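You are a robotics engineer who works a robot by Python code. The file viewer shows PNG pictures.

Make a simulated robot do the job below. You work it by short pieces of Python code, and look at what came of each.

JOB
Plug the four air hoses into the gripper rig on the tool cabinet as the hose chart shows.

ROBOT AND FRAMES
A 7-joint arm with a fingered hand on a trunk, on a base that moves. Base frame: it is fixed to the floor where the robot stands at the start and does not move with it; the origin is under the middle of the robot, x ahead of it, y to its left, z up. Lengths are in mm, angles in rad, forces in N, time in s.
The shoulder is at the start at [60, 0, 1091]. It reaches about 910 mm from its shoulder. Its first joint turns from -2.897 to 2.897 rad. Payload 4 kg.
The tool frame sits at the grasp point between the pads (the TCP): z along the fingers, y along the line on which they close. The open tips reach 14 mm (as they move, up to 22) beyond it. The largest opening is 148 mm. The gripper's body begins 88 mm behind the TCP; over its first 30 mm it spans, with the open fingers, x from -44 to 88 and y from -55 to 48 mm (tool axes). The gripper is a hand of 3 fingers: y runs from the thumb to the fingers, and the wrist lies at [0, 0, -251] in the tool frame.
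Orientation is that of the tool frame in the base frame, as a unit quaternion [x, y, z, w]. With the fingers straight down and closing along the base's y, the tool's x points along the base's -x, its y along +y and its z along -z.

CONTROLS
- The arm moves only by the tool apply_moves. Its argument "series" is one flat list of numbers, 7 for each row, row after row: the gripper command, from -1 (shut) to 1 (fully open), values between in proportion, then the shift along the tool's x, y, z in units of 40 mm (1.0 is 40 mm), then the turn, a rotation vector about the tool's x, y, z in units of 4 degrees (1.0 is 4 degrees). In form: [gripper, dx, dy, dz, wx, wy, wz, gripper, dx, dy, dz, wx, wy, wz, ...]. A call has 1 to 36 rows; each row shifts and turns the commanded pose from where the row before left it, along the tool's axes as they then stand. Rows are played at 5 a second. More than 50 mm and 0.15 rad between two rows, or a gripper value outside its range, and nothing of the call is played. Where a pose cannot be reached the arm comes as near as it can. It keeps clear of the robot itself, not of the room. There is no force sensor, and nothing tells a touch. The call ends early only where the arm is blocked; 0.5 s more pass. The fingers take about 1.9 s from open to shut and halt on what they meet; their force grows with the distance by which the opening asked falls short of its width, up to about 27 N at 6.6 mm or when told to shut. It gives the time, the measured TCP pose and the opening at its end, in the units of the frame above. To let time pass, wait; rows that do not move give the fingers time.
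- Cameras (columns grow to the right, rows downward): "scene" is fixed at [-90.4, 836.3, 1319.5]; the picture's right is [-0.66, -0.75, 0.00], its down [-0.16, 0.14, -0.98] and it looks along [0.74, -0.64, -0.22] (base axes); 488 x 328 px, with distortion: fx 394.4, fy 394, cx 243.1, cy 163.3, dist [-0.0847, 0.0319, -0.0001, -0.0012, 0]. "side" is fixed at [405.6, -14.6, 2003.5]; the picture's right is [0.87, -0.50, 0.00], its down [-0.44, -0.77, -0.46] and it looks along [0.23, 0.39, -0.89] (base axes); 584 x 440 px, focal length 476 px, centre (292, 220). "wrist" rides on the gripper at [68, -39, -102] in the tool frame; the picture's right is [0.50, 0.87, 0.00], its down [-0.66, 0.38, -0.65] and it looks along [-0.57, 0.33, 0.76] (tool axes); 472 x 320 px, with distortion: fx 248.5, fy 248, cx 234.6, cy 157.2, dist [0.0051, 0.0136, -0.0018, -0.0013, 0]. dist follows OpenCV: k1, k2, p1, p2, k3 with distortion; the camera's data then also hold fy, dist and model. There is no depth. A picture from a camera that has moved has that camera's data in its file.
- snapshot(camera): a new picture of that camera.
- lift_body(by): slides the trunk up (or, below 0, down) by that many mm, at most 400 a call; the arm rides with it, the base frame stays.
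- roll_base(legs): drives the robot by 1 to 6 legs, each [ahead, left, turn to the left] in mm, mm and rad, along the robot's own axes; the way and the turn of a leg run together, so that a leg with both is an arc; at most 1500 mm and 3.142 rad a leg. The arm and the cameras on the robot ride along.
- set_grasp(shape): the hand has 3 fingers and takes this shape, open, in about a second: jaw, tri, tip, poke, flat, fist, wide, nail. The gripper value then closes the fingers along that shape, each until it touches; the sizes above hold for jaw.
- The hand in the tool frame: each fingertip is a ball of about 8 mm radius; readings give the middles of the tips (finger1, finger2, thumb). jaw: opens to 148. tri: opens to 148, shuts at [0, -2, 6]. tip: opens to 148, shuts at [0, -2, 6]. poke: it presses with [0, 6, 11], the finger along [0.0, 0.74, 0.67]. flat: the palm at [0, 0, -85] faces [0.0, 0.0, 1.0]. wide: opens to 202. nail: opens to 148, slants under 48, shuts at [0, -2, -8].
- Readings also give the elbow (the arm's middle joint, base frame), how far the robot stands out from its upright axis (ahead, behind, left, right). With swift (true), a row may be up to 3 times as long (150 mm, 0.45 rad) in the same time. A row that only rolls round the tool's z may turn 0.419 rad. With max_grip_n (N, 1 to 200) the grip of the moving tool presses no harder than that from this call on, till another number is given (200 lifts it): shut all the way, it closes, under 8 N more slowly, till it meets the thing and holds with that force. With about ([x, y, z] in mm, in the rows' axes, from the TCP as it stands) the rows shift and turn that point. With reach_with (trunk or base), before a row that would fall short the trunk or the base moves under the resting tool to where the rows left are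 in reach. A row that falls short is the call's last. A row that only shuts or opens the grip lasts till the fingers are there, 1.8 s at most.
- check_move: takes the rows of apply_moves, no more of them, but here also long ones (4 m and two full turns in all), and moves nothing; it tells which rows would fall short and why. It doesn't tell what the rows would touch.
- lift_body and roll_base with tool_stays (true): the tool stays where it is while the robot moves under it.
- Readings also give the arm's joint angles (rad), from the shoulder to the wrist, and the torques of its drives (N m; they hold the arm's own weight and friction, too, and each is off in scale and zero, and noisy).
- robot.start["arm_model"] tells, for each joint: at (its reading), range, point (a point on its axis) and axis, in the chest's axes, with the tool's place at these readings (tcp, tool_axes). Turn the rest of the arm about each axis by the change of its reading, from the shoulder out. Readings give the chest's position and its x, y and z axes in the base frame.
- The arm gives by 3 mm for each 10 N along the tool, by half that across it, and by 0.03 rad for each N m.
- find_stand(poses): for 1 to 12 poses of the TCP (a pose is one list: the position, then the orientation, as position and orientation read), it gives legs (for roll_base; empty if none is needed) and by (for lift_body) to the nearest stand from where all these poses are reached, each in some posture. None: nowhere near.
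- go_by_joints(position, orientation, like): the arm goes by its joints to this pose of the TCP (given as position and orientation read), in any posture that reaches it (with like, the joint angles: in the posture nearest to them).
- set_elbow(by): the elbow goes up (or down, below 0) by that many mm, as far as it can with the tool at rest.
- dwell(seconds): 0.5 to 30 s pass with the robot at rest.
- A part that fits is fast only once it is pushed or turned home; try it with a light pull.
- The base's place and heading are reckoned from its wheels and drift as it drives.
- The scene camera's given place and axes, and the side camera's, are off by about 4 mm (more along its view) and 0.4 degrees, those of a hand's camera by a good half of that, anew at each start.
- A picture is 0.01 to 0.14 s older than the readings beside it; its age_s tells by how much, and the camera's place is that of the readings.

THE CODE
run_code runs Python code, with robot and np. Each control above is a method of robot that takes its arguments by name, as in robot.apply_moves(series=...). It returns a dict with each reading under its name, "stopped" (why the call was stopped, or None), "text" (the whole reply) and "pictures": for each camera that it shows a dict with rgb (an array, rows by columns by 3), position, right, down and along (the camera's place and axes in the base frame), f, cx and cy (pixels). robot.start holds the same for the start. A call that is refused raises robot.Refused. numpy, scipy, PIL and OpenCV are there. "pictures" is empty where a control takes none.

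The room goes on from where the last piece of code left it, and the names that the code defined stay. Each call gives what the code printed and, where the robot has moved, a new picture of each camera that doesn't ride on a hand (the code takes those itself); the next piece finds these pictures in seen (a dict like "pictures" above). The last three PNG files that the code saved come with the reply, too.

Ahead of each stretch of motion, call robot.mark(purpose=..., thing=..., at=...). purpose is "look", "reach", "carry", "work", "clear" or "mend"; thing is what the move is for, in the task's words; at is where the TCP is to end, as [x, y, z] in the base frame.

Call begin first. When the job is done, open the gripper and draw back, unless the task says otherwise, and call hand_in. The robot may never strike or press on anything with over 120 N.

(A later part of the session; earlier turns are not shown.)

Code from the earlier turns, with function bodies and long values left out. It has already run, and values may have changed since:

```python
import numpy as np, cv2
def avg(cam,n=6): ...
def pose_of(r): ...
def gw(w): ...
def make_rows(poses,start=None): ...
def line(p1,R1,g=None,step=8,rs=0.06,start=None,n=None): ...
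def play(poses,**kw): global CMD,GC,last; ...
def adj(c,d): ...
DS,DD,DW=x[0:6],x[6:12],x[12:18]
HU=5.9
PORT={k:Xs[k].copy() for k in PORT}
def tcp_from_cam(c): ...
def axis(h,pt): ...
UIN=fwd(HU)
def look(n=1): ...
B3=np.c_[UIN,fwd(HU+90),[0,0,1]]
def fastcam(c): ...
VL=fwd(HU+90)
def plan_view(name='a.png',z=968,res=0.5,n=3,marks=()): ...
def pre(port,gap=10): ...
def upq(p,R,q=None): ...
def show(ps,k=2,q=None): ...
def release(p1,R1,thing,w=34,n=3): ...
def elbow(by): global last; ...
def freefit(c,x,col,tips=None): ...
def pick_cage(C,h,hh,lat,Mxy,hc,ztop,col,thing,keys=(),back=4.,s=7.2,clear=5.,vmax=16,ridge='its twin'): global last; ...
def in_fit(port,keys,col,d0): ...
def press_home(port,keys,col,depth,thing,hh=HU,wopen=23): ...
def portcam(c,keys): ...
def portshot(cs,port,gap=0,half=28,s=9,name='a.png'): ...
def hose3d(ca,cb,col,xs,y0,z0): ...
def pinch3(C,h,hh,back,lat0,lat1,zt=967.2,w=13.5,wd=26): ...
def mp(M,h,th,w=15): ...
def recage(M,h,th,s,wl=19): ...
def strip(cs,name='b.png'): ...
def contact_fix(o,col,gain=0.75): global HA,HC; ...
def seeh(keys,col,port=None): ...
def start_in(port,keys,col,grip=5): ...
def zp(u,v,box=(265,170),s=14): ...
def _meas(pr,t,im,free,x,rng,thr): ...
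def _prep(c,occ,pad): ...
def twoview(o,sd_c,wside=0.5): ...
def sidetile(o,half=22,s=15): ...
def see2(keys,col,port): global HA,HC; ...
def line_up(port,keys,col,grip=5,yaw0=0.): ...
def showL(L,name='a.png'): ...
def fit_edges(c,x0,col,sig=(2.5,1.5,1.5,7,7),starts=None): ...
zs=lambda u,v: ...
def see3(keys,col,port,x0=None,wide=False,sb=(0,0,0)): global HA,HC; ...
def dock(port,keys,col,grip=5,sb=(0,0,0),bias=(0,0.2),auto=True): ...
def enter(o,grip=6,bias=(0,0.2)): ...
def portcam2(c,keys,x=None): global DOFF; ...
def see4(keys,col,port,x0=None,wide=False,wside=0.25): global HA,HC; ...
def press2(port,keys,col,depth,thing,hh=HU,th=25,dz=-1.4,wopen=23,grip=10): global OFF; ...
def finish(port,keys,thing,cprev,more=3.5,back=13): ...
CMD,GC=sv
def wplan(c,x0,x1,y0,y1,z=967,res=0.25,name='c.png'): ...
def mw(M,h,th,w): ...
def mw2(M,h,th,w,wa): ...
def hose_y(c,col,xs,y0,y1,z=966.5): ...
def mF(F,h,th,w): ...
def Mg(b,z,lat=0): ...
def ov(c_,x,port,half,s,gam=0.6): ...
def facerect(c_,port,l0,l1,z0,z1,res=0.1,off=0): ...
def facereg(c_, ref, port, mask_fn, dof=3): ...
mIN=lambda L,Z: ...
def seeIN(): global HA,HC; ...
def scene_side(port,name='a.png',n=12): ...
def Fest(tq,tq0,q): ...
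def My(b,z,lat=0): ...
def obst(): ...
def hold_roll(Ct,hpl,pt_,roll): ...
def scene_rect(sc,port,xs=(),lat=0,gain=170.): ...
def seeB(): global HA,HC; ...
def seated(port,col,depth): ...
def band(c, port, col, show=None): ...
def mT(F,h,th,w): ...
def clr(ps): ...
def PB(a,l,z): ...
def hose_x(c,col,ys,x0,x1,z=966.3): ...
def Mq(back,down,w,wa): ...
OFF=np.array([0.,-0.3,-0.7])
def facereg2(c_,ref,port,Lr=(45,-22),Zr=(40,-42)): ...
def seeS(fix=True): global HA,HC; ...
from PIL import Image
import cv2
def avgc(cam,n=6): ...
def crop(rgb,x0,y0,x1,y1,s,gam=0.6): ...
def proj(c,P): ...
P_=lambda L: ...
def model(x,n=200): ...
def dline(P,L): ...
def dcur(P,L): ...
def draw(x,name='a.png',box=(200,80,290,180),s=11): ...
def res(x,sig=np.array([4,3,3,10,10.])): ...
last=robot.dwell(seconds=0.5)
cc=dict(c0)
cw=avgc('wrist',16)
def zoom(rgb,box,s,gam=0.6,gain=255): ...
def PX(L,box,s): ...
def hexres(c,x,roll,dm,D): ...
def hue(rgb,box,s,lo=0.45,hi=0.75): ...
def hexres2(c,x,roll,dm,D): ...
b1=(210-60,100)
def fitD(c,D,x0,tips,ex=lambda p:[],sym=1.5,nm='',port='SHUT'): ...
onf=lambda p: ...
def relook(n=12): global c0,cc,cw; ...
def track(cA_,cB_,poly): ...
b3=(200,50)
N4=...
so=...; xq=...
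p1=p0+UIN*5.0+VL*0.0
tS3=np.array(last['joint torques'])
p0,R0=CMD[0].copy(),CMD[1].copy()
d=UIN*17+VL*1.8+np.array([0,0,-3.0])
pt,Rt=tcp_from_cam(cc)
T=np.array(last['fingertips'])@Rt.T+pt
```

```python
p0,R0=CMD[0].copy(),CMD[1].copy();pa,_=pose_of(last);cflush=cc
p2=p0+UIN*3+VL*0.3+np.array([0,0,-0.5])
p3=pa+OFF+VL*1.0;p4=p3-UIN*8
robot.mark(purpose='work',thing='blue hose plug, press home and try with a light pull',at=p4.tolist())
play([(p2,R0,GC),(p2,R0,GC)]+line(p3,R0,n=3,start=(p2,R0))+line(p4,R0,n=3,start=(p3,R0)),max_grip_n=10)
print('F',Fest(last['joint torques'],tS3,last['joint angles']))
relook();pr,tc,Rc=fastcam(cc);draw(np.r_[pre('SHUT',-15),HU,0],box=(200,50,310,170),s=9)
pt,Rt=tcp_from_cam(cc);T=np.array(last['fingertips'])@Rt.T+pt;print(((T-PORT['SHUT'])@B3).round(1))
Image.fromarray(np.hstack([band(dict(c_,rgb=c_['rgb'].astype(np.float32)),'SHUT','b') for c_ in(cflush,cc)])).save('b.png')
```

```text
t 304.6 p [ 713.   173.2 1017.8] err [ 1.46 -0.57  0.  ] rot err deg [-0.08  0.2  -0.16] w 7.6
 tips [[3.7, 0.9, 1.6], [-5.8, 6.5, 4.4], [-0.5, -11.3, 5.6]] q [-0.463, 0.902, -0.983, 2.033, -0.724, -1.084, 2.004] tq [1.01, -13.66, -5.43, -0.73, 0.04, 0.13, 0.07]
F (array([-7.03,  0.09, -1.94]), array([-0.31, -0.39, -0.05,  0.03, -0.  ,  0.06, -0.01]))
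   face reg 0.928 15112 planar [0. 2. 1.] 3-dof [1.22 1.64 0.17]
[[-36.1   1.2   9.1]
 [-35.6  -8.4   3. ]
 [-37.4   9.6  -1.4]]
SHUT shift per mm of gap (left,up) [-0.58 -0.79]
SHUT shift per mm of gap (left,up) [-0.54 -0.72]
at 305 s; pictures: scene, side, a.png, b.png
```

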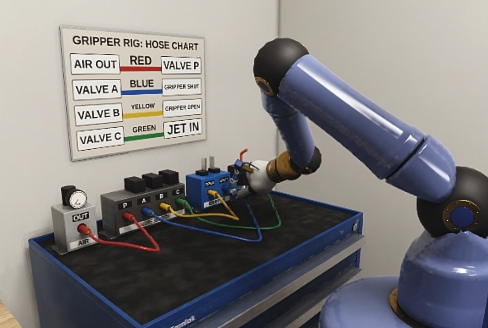

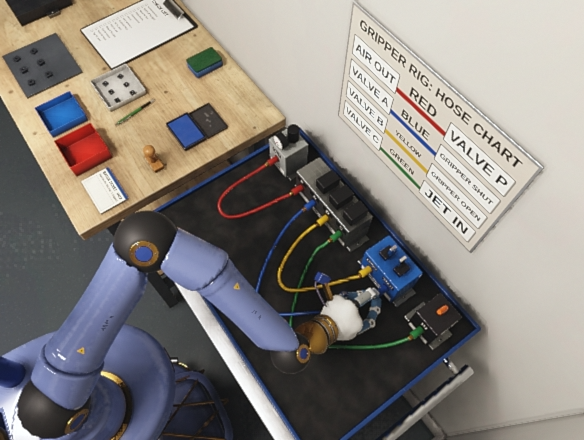

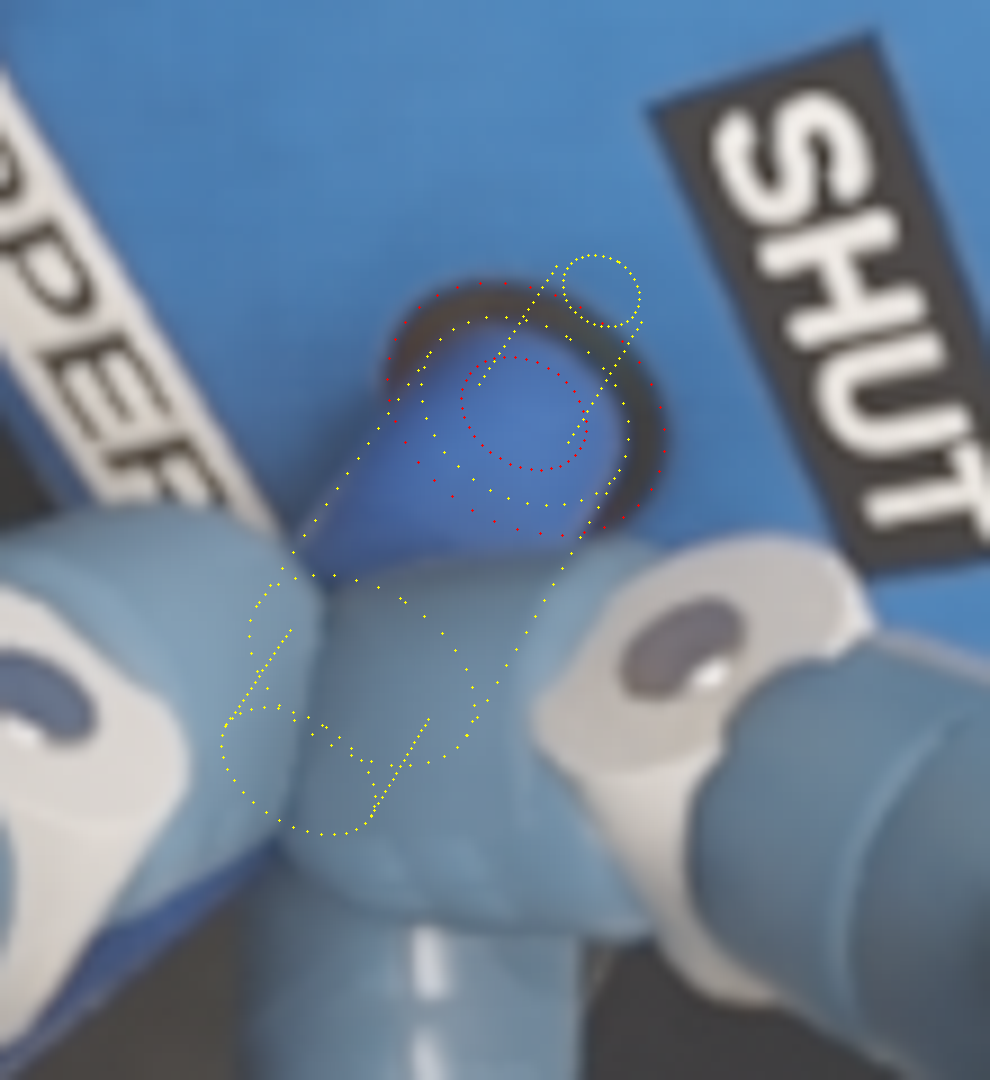

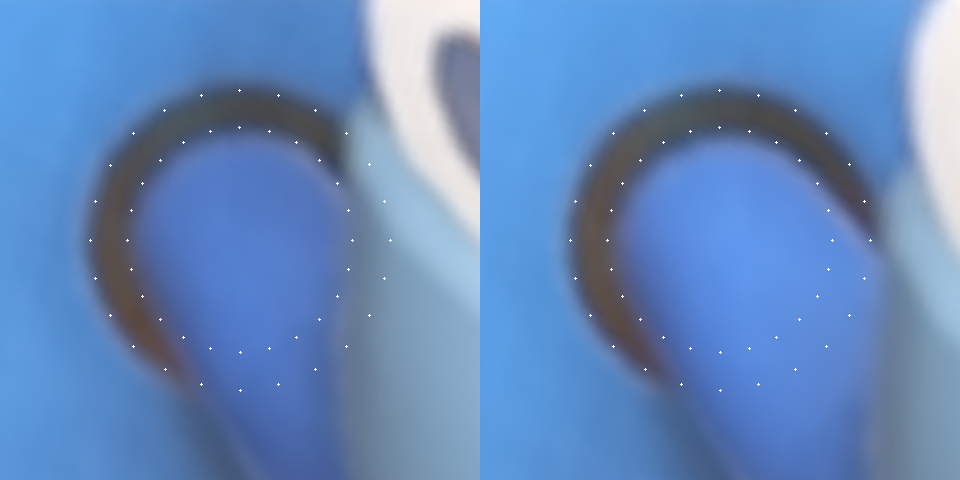

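```python
p0,R0=CMD[0].copy(),CMD[1].copy();Z=np.array([0,0,1.])
pa=p0+UIN*2
ps=[(pa,R0,gw(28)),(pa-UIN*2+Z*4,R0,gw(30)),(pa-UIN*8+Z*18,R0,gw(32)),(pa-UIN*20+Z*42,R0,gw(40)),(pa-UIN*38+Z*70,R0,gw(60)),(pa-UIN*60+Z*96,R0,gw(85)),(pa-UIN*85+Z*118,R0,gw(110)),(pa-UIN*108+Z*134,R0,gw(135)),(pa-UIN*122+Z*142,R0,1.0)]
print(robot.check_move(series=make_rows(ps))['text'][:400])
```

```text
every row is in reach
fingertips at the last pose, as now bent (base frame): [[595.0, 163.0, 1163.0], [595.0, 153.0, 1157.0], [592.0, 171.0, 1153.0]]
at 305 s; pictures: scene, side
```

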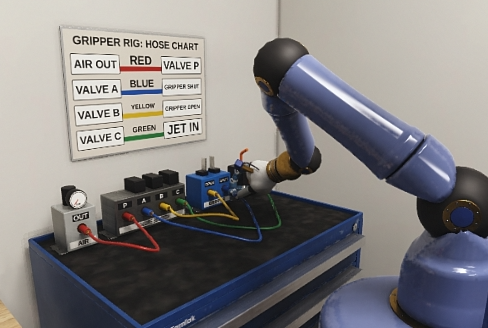

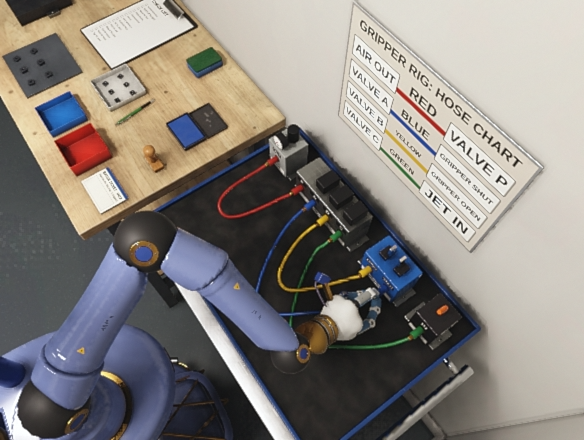

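```python
ps=[ps[0]]+ps
robot.mark(purpose='clear',thing='blue hose plug',at=ps[-1][0].tolist())
play(ps,max_grip_n=20)
c0=look(2);cw=avgc('wrist',8)
Image.fromarray(zoom(cw['rgb'],(0,0,472,320),3,0.7)).save('a.png')
plan_view('b.png',z=1011,n=8)
sc=adj(avg('scene',12),DS)
Image.fromarray(zoom(sc['rgb'],(40,130,300,270),6,0.75)).save('c.png')
```

```text
t 307.1 p [ 590.7  159.9 1158.2] err [-1.48 -1.54 -1.6 ] rot err deg [-0.11  0.16 -0.31] w 94.3
 tips [[46.9, 26.4, 5.9], [-46.7, 27.0, 5.8], [0.5, -55.1, 5.0]] q [-0.934, 0.274, -1.527, 2.325, -1.227, -0.845, 2.039] tq [0.02, -4.29, -1.77, -5.64, 0.5, -0.7, 0.12]
at 308 s; pictures: scene, side, a.png, b.png, c.png
```

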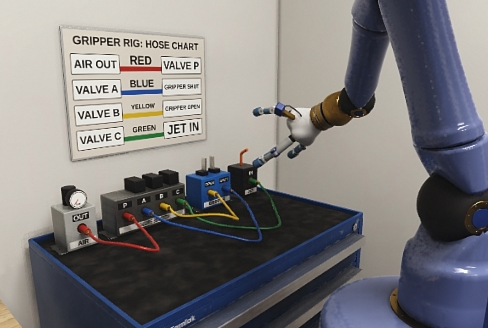

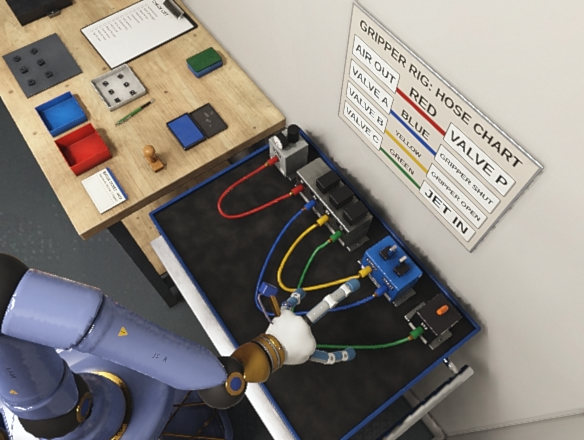

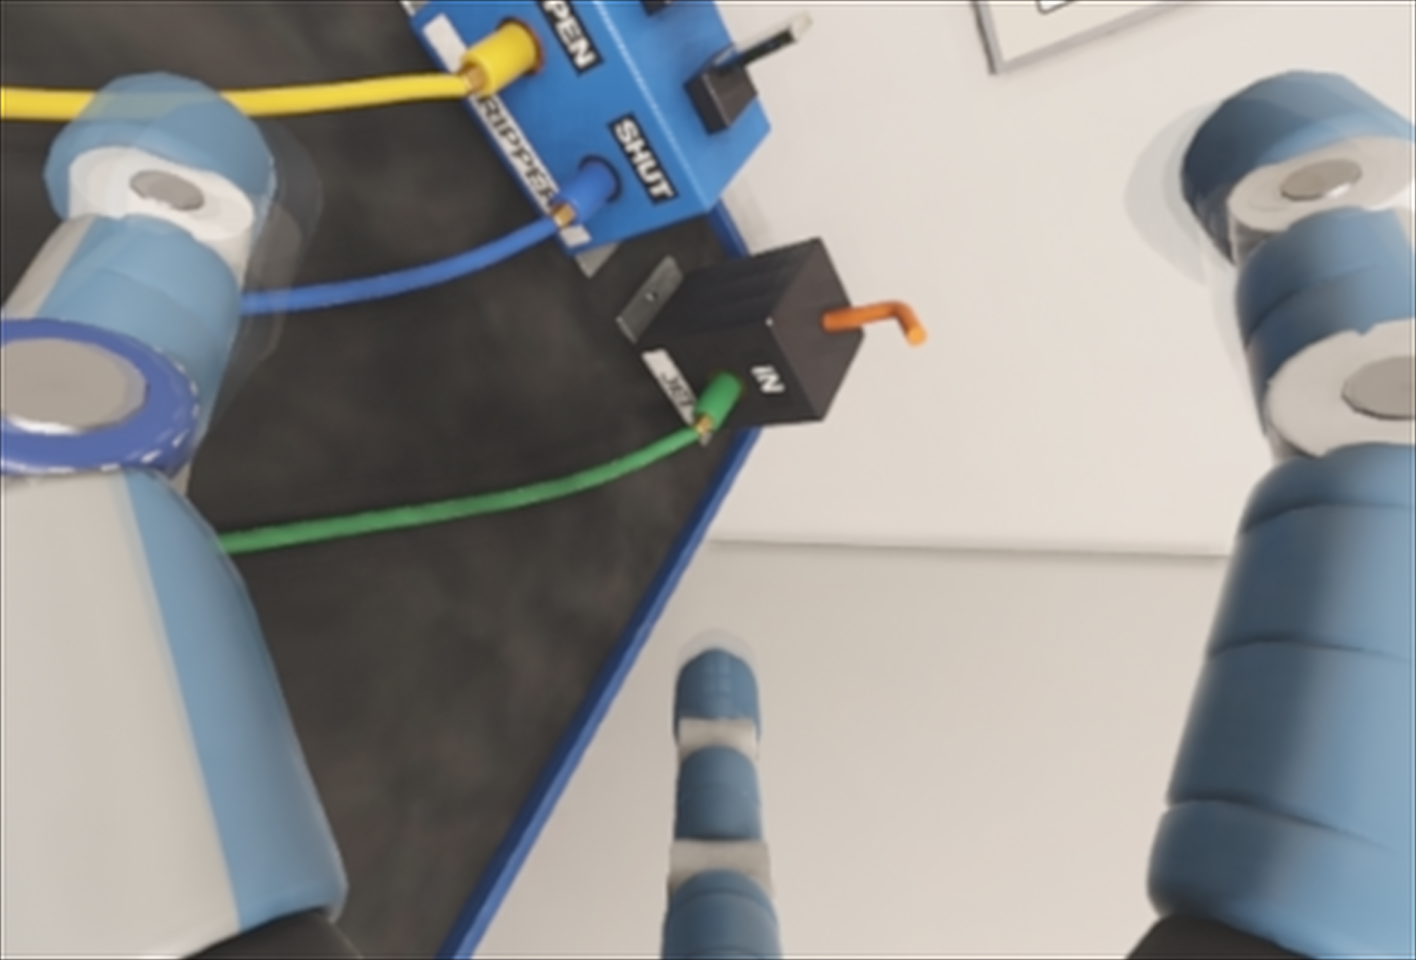

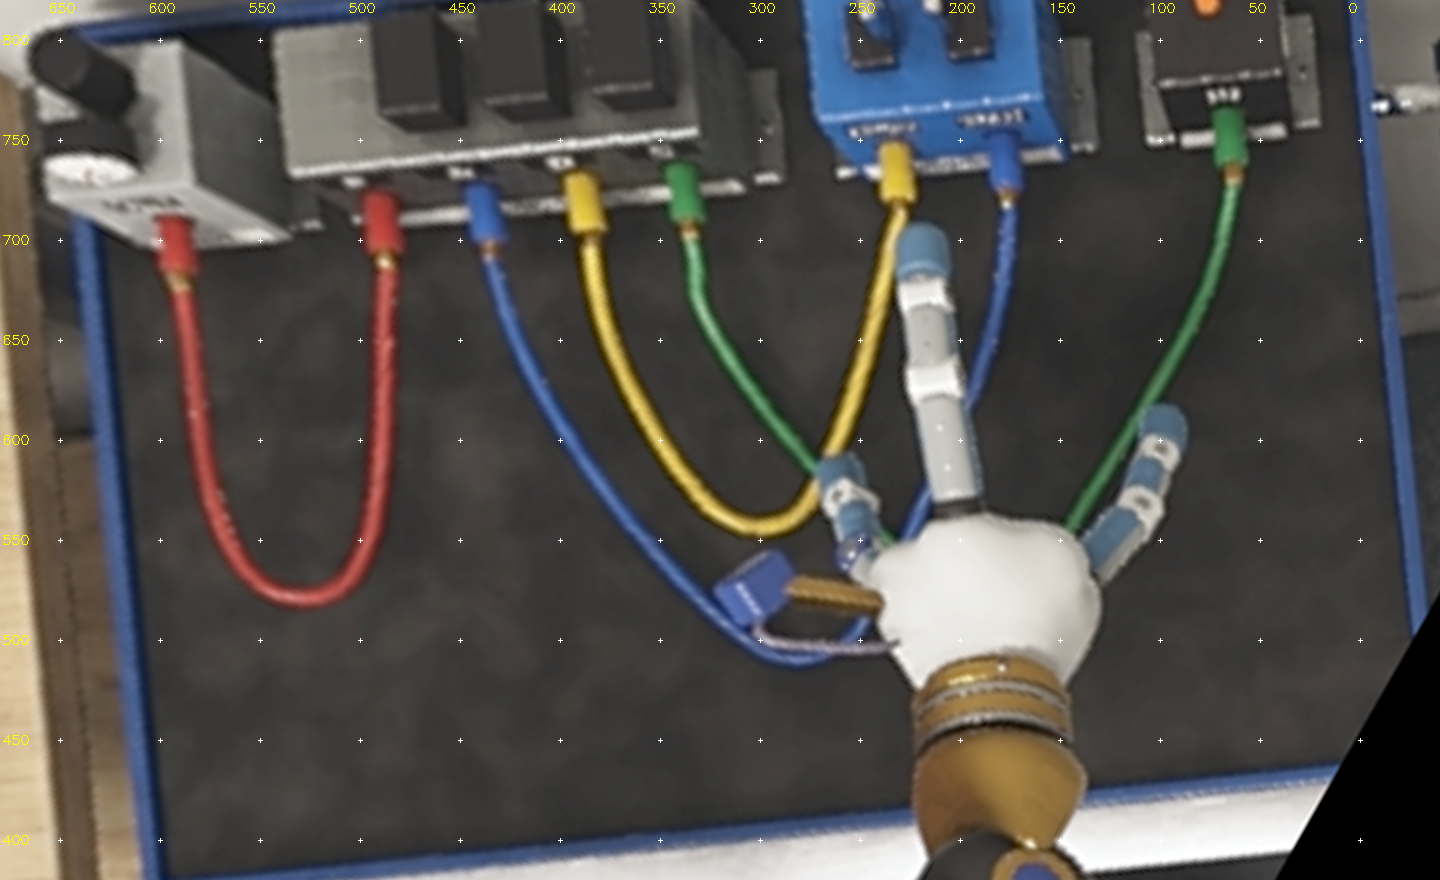

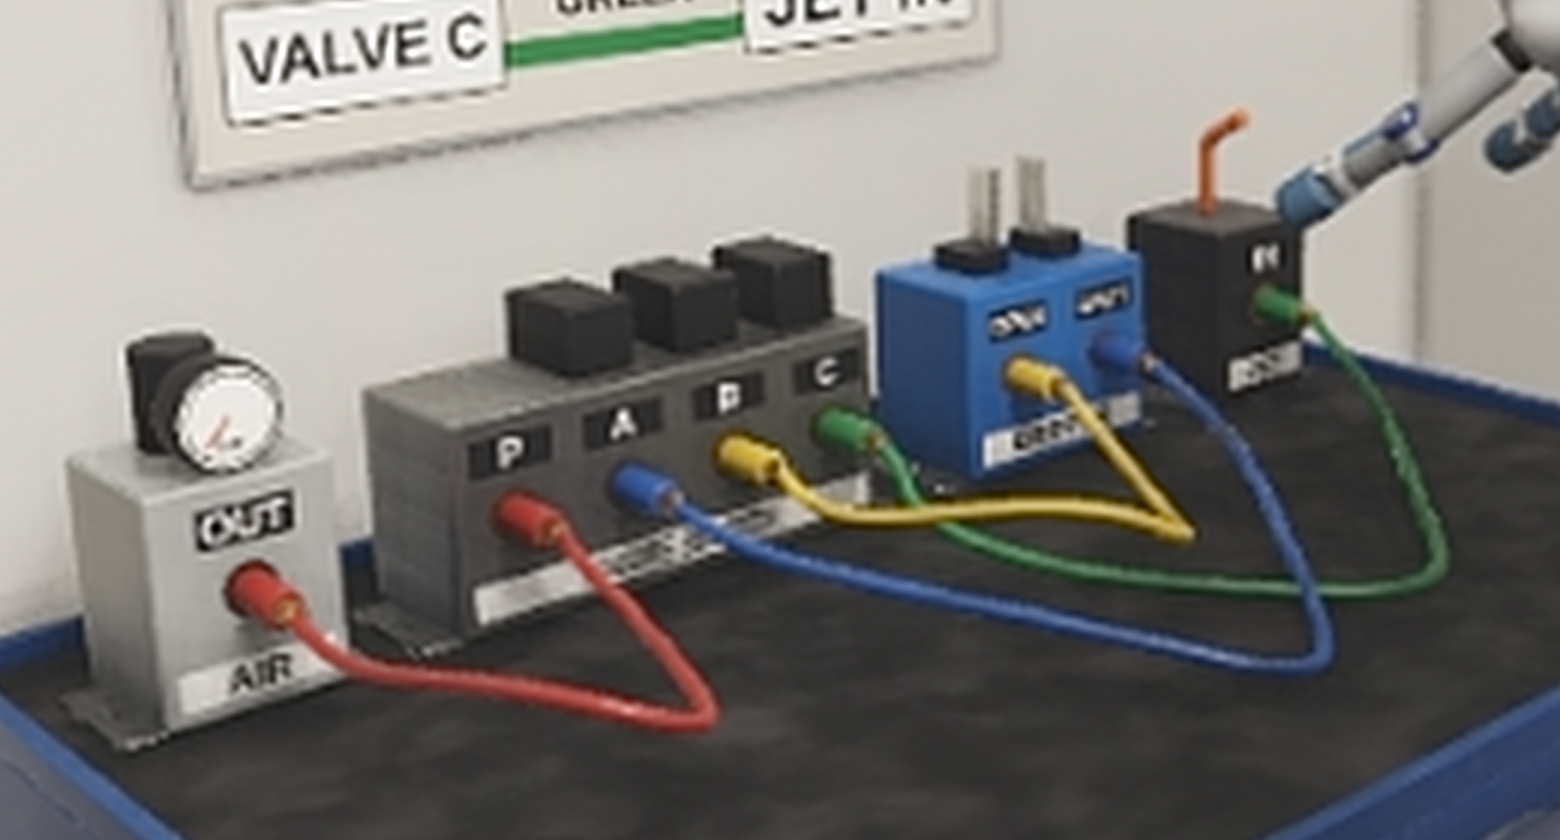

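```python
sd=adj(avg('side',16),DD);sc=adj(avg('scene',16),DS)
names=['OUT','P','A','B','C','OPEN','SHUT','IN']
def strip(c,port,dirv):
    pr=fastcam(c)[0];A_,L_=np.meshgrid(np.arange(10,-50,-0.2),np.arange(15,-15,-0.2));W=PORT[port]+A_[...,None]*UIN+L_[...,None]*dirv;p=pr(W).astype(np.float32)
    v=cv2.remap(c['rgb'].astype(np.float32),p[...,0],p[...,1],cv2.INTER_CUBIC);m=(np.clip(v/200.,0,1)**0.7*255).astype(np.uint8).copy()
    for a in(0,-27,-36):
        for l in(-7.5,0,7.5): cv2.drawMarker(m,(int((10-a)*5),int((15-l)*5)),(255,255,255),0,7)
    cv2.putText(m,port,(4,14),0,.5,(255,255,0));return m
Image.fromarray(np.hstack([np.vstack([strip(sd,n,VL) for n in names]),np.vstack([strip(sc,n,np.array([0,0,1.])) for n in names])])).save('a.png')
s0=robot.start['pictures']
Image.fromarray(np.vstack([np.hstack([s0['side']['rgb'],np.clip(sd['rgb'],0,255).astype(np.uint8)]),np.hstack([np.pad(s0['scene']['rgb'],((0,0),(0,96),(0,0))),np.pad(np.clip(sc['rgb'],0,255).astype(np.uint8),((0,0),(0,96),(0,0)))])])).resize((1460,960),Image.BICUBIC).save('b.png')
c0=look(4)
Image.fromarray(np.hstack([band(dict(c0,rgb=c0['rgb'].astype(np.float32)),n,'b') for n in('OPEN','SHUT','IN')])).save('c.png')
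```

```text
OPEN shift per mm of gap (left,up) [-0.03 -0.94]
SHUT shift per mm of gap (left,up) [-0.26 -0.94]
IN shift per mm of gap (left,up) [-0.73 -0.94]
at 308 s; pictures: a.png, b.png, c.png
```

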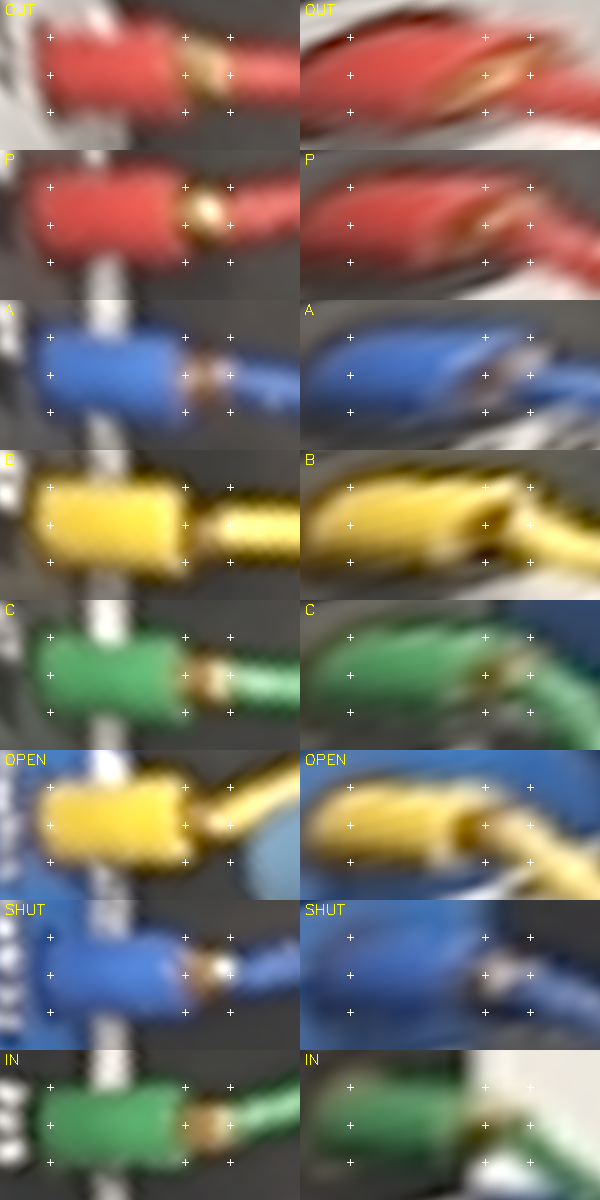

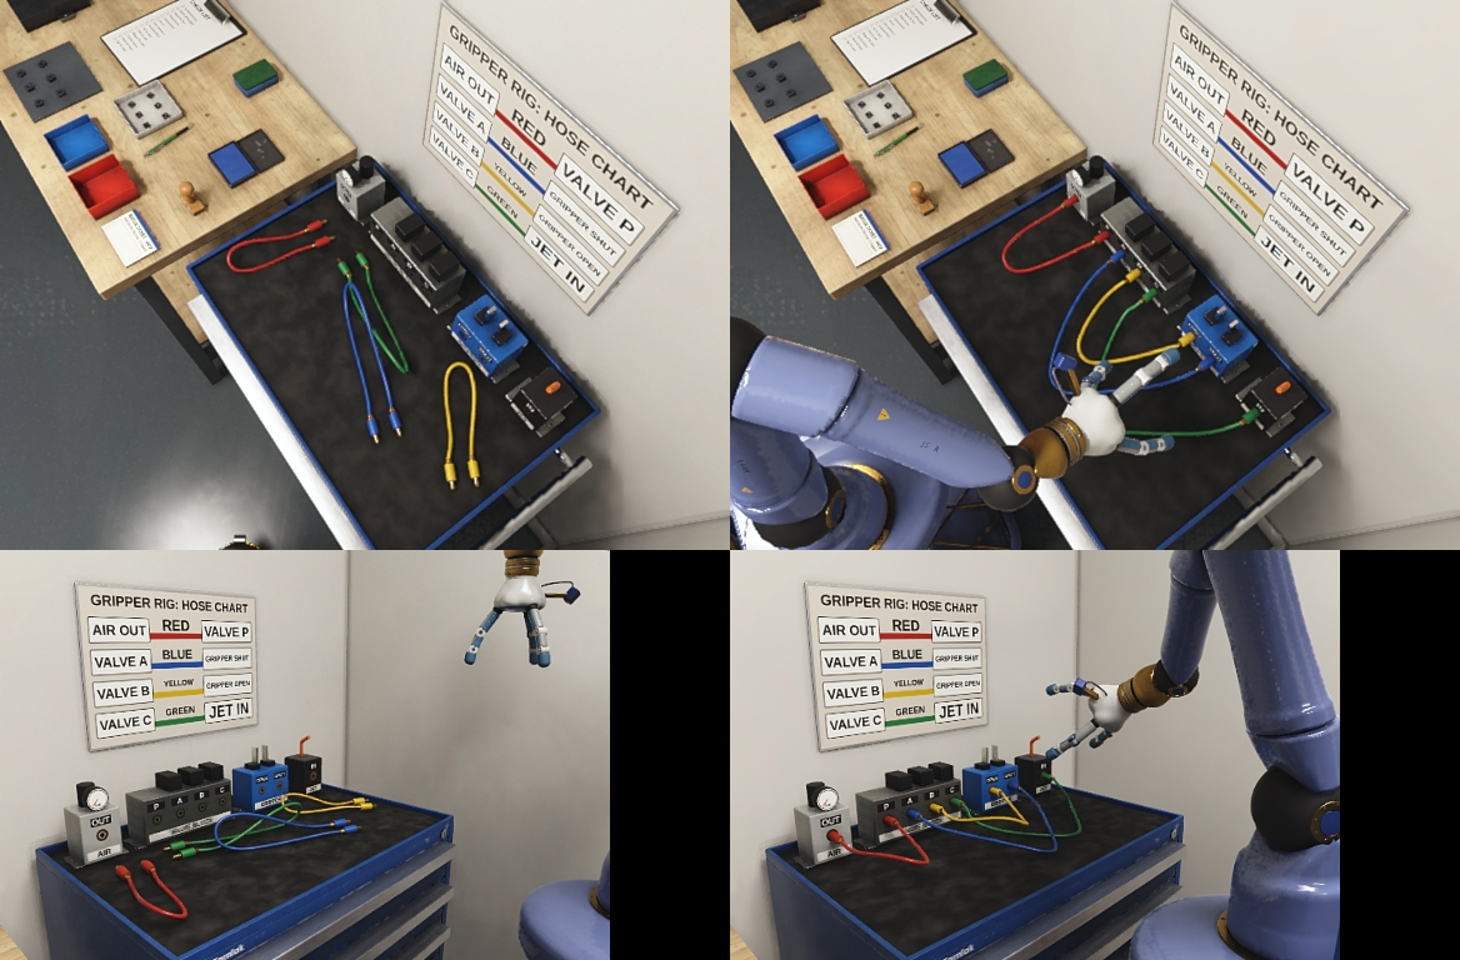

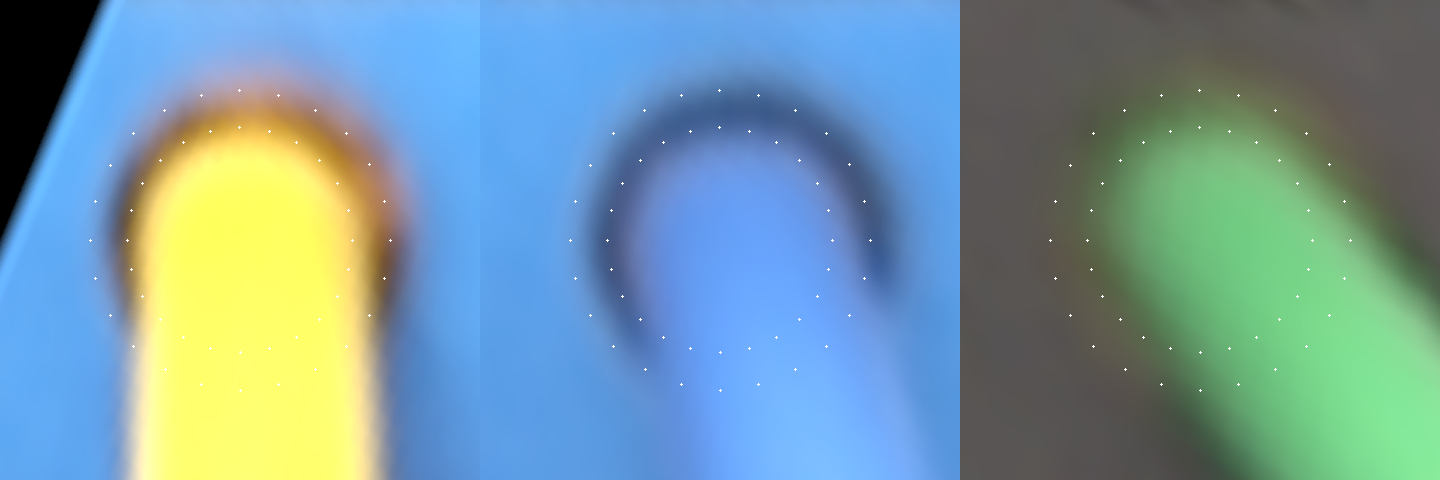

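Request:
hand_in()

```text
Handed in.
```

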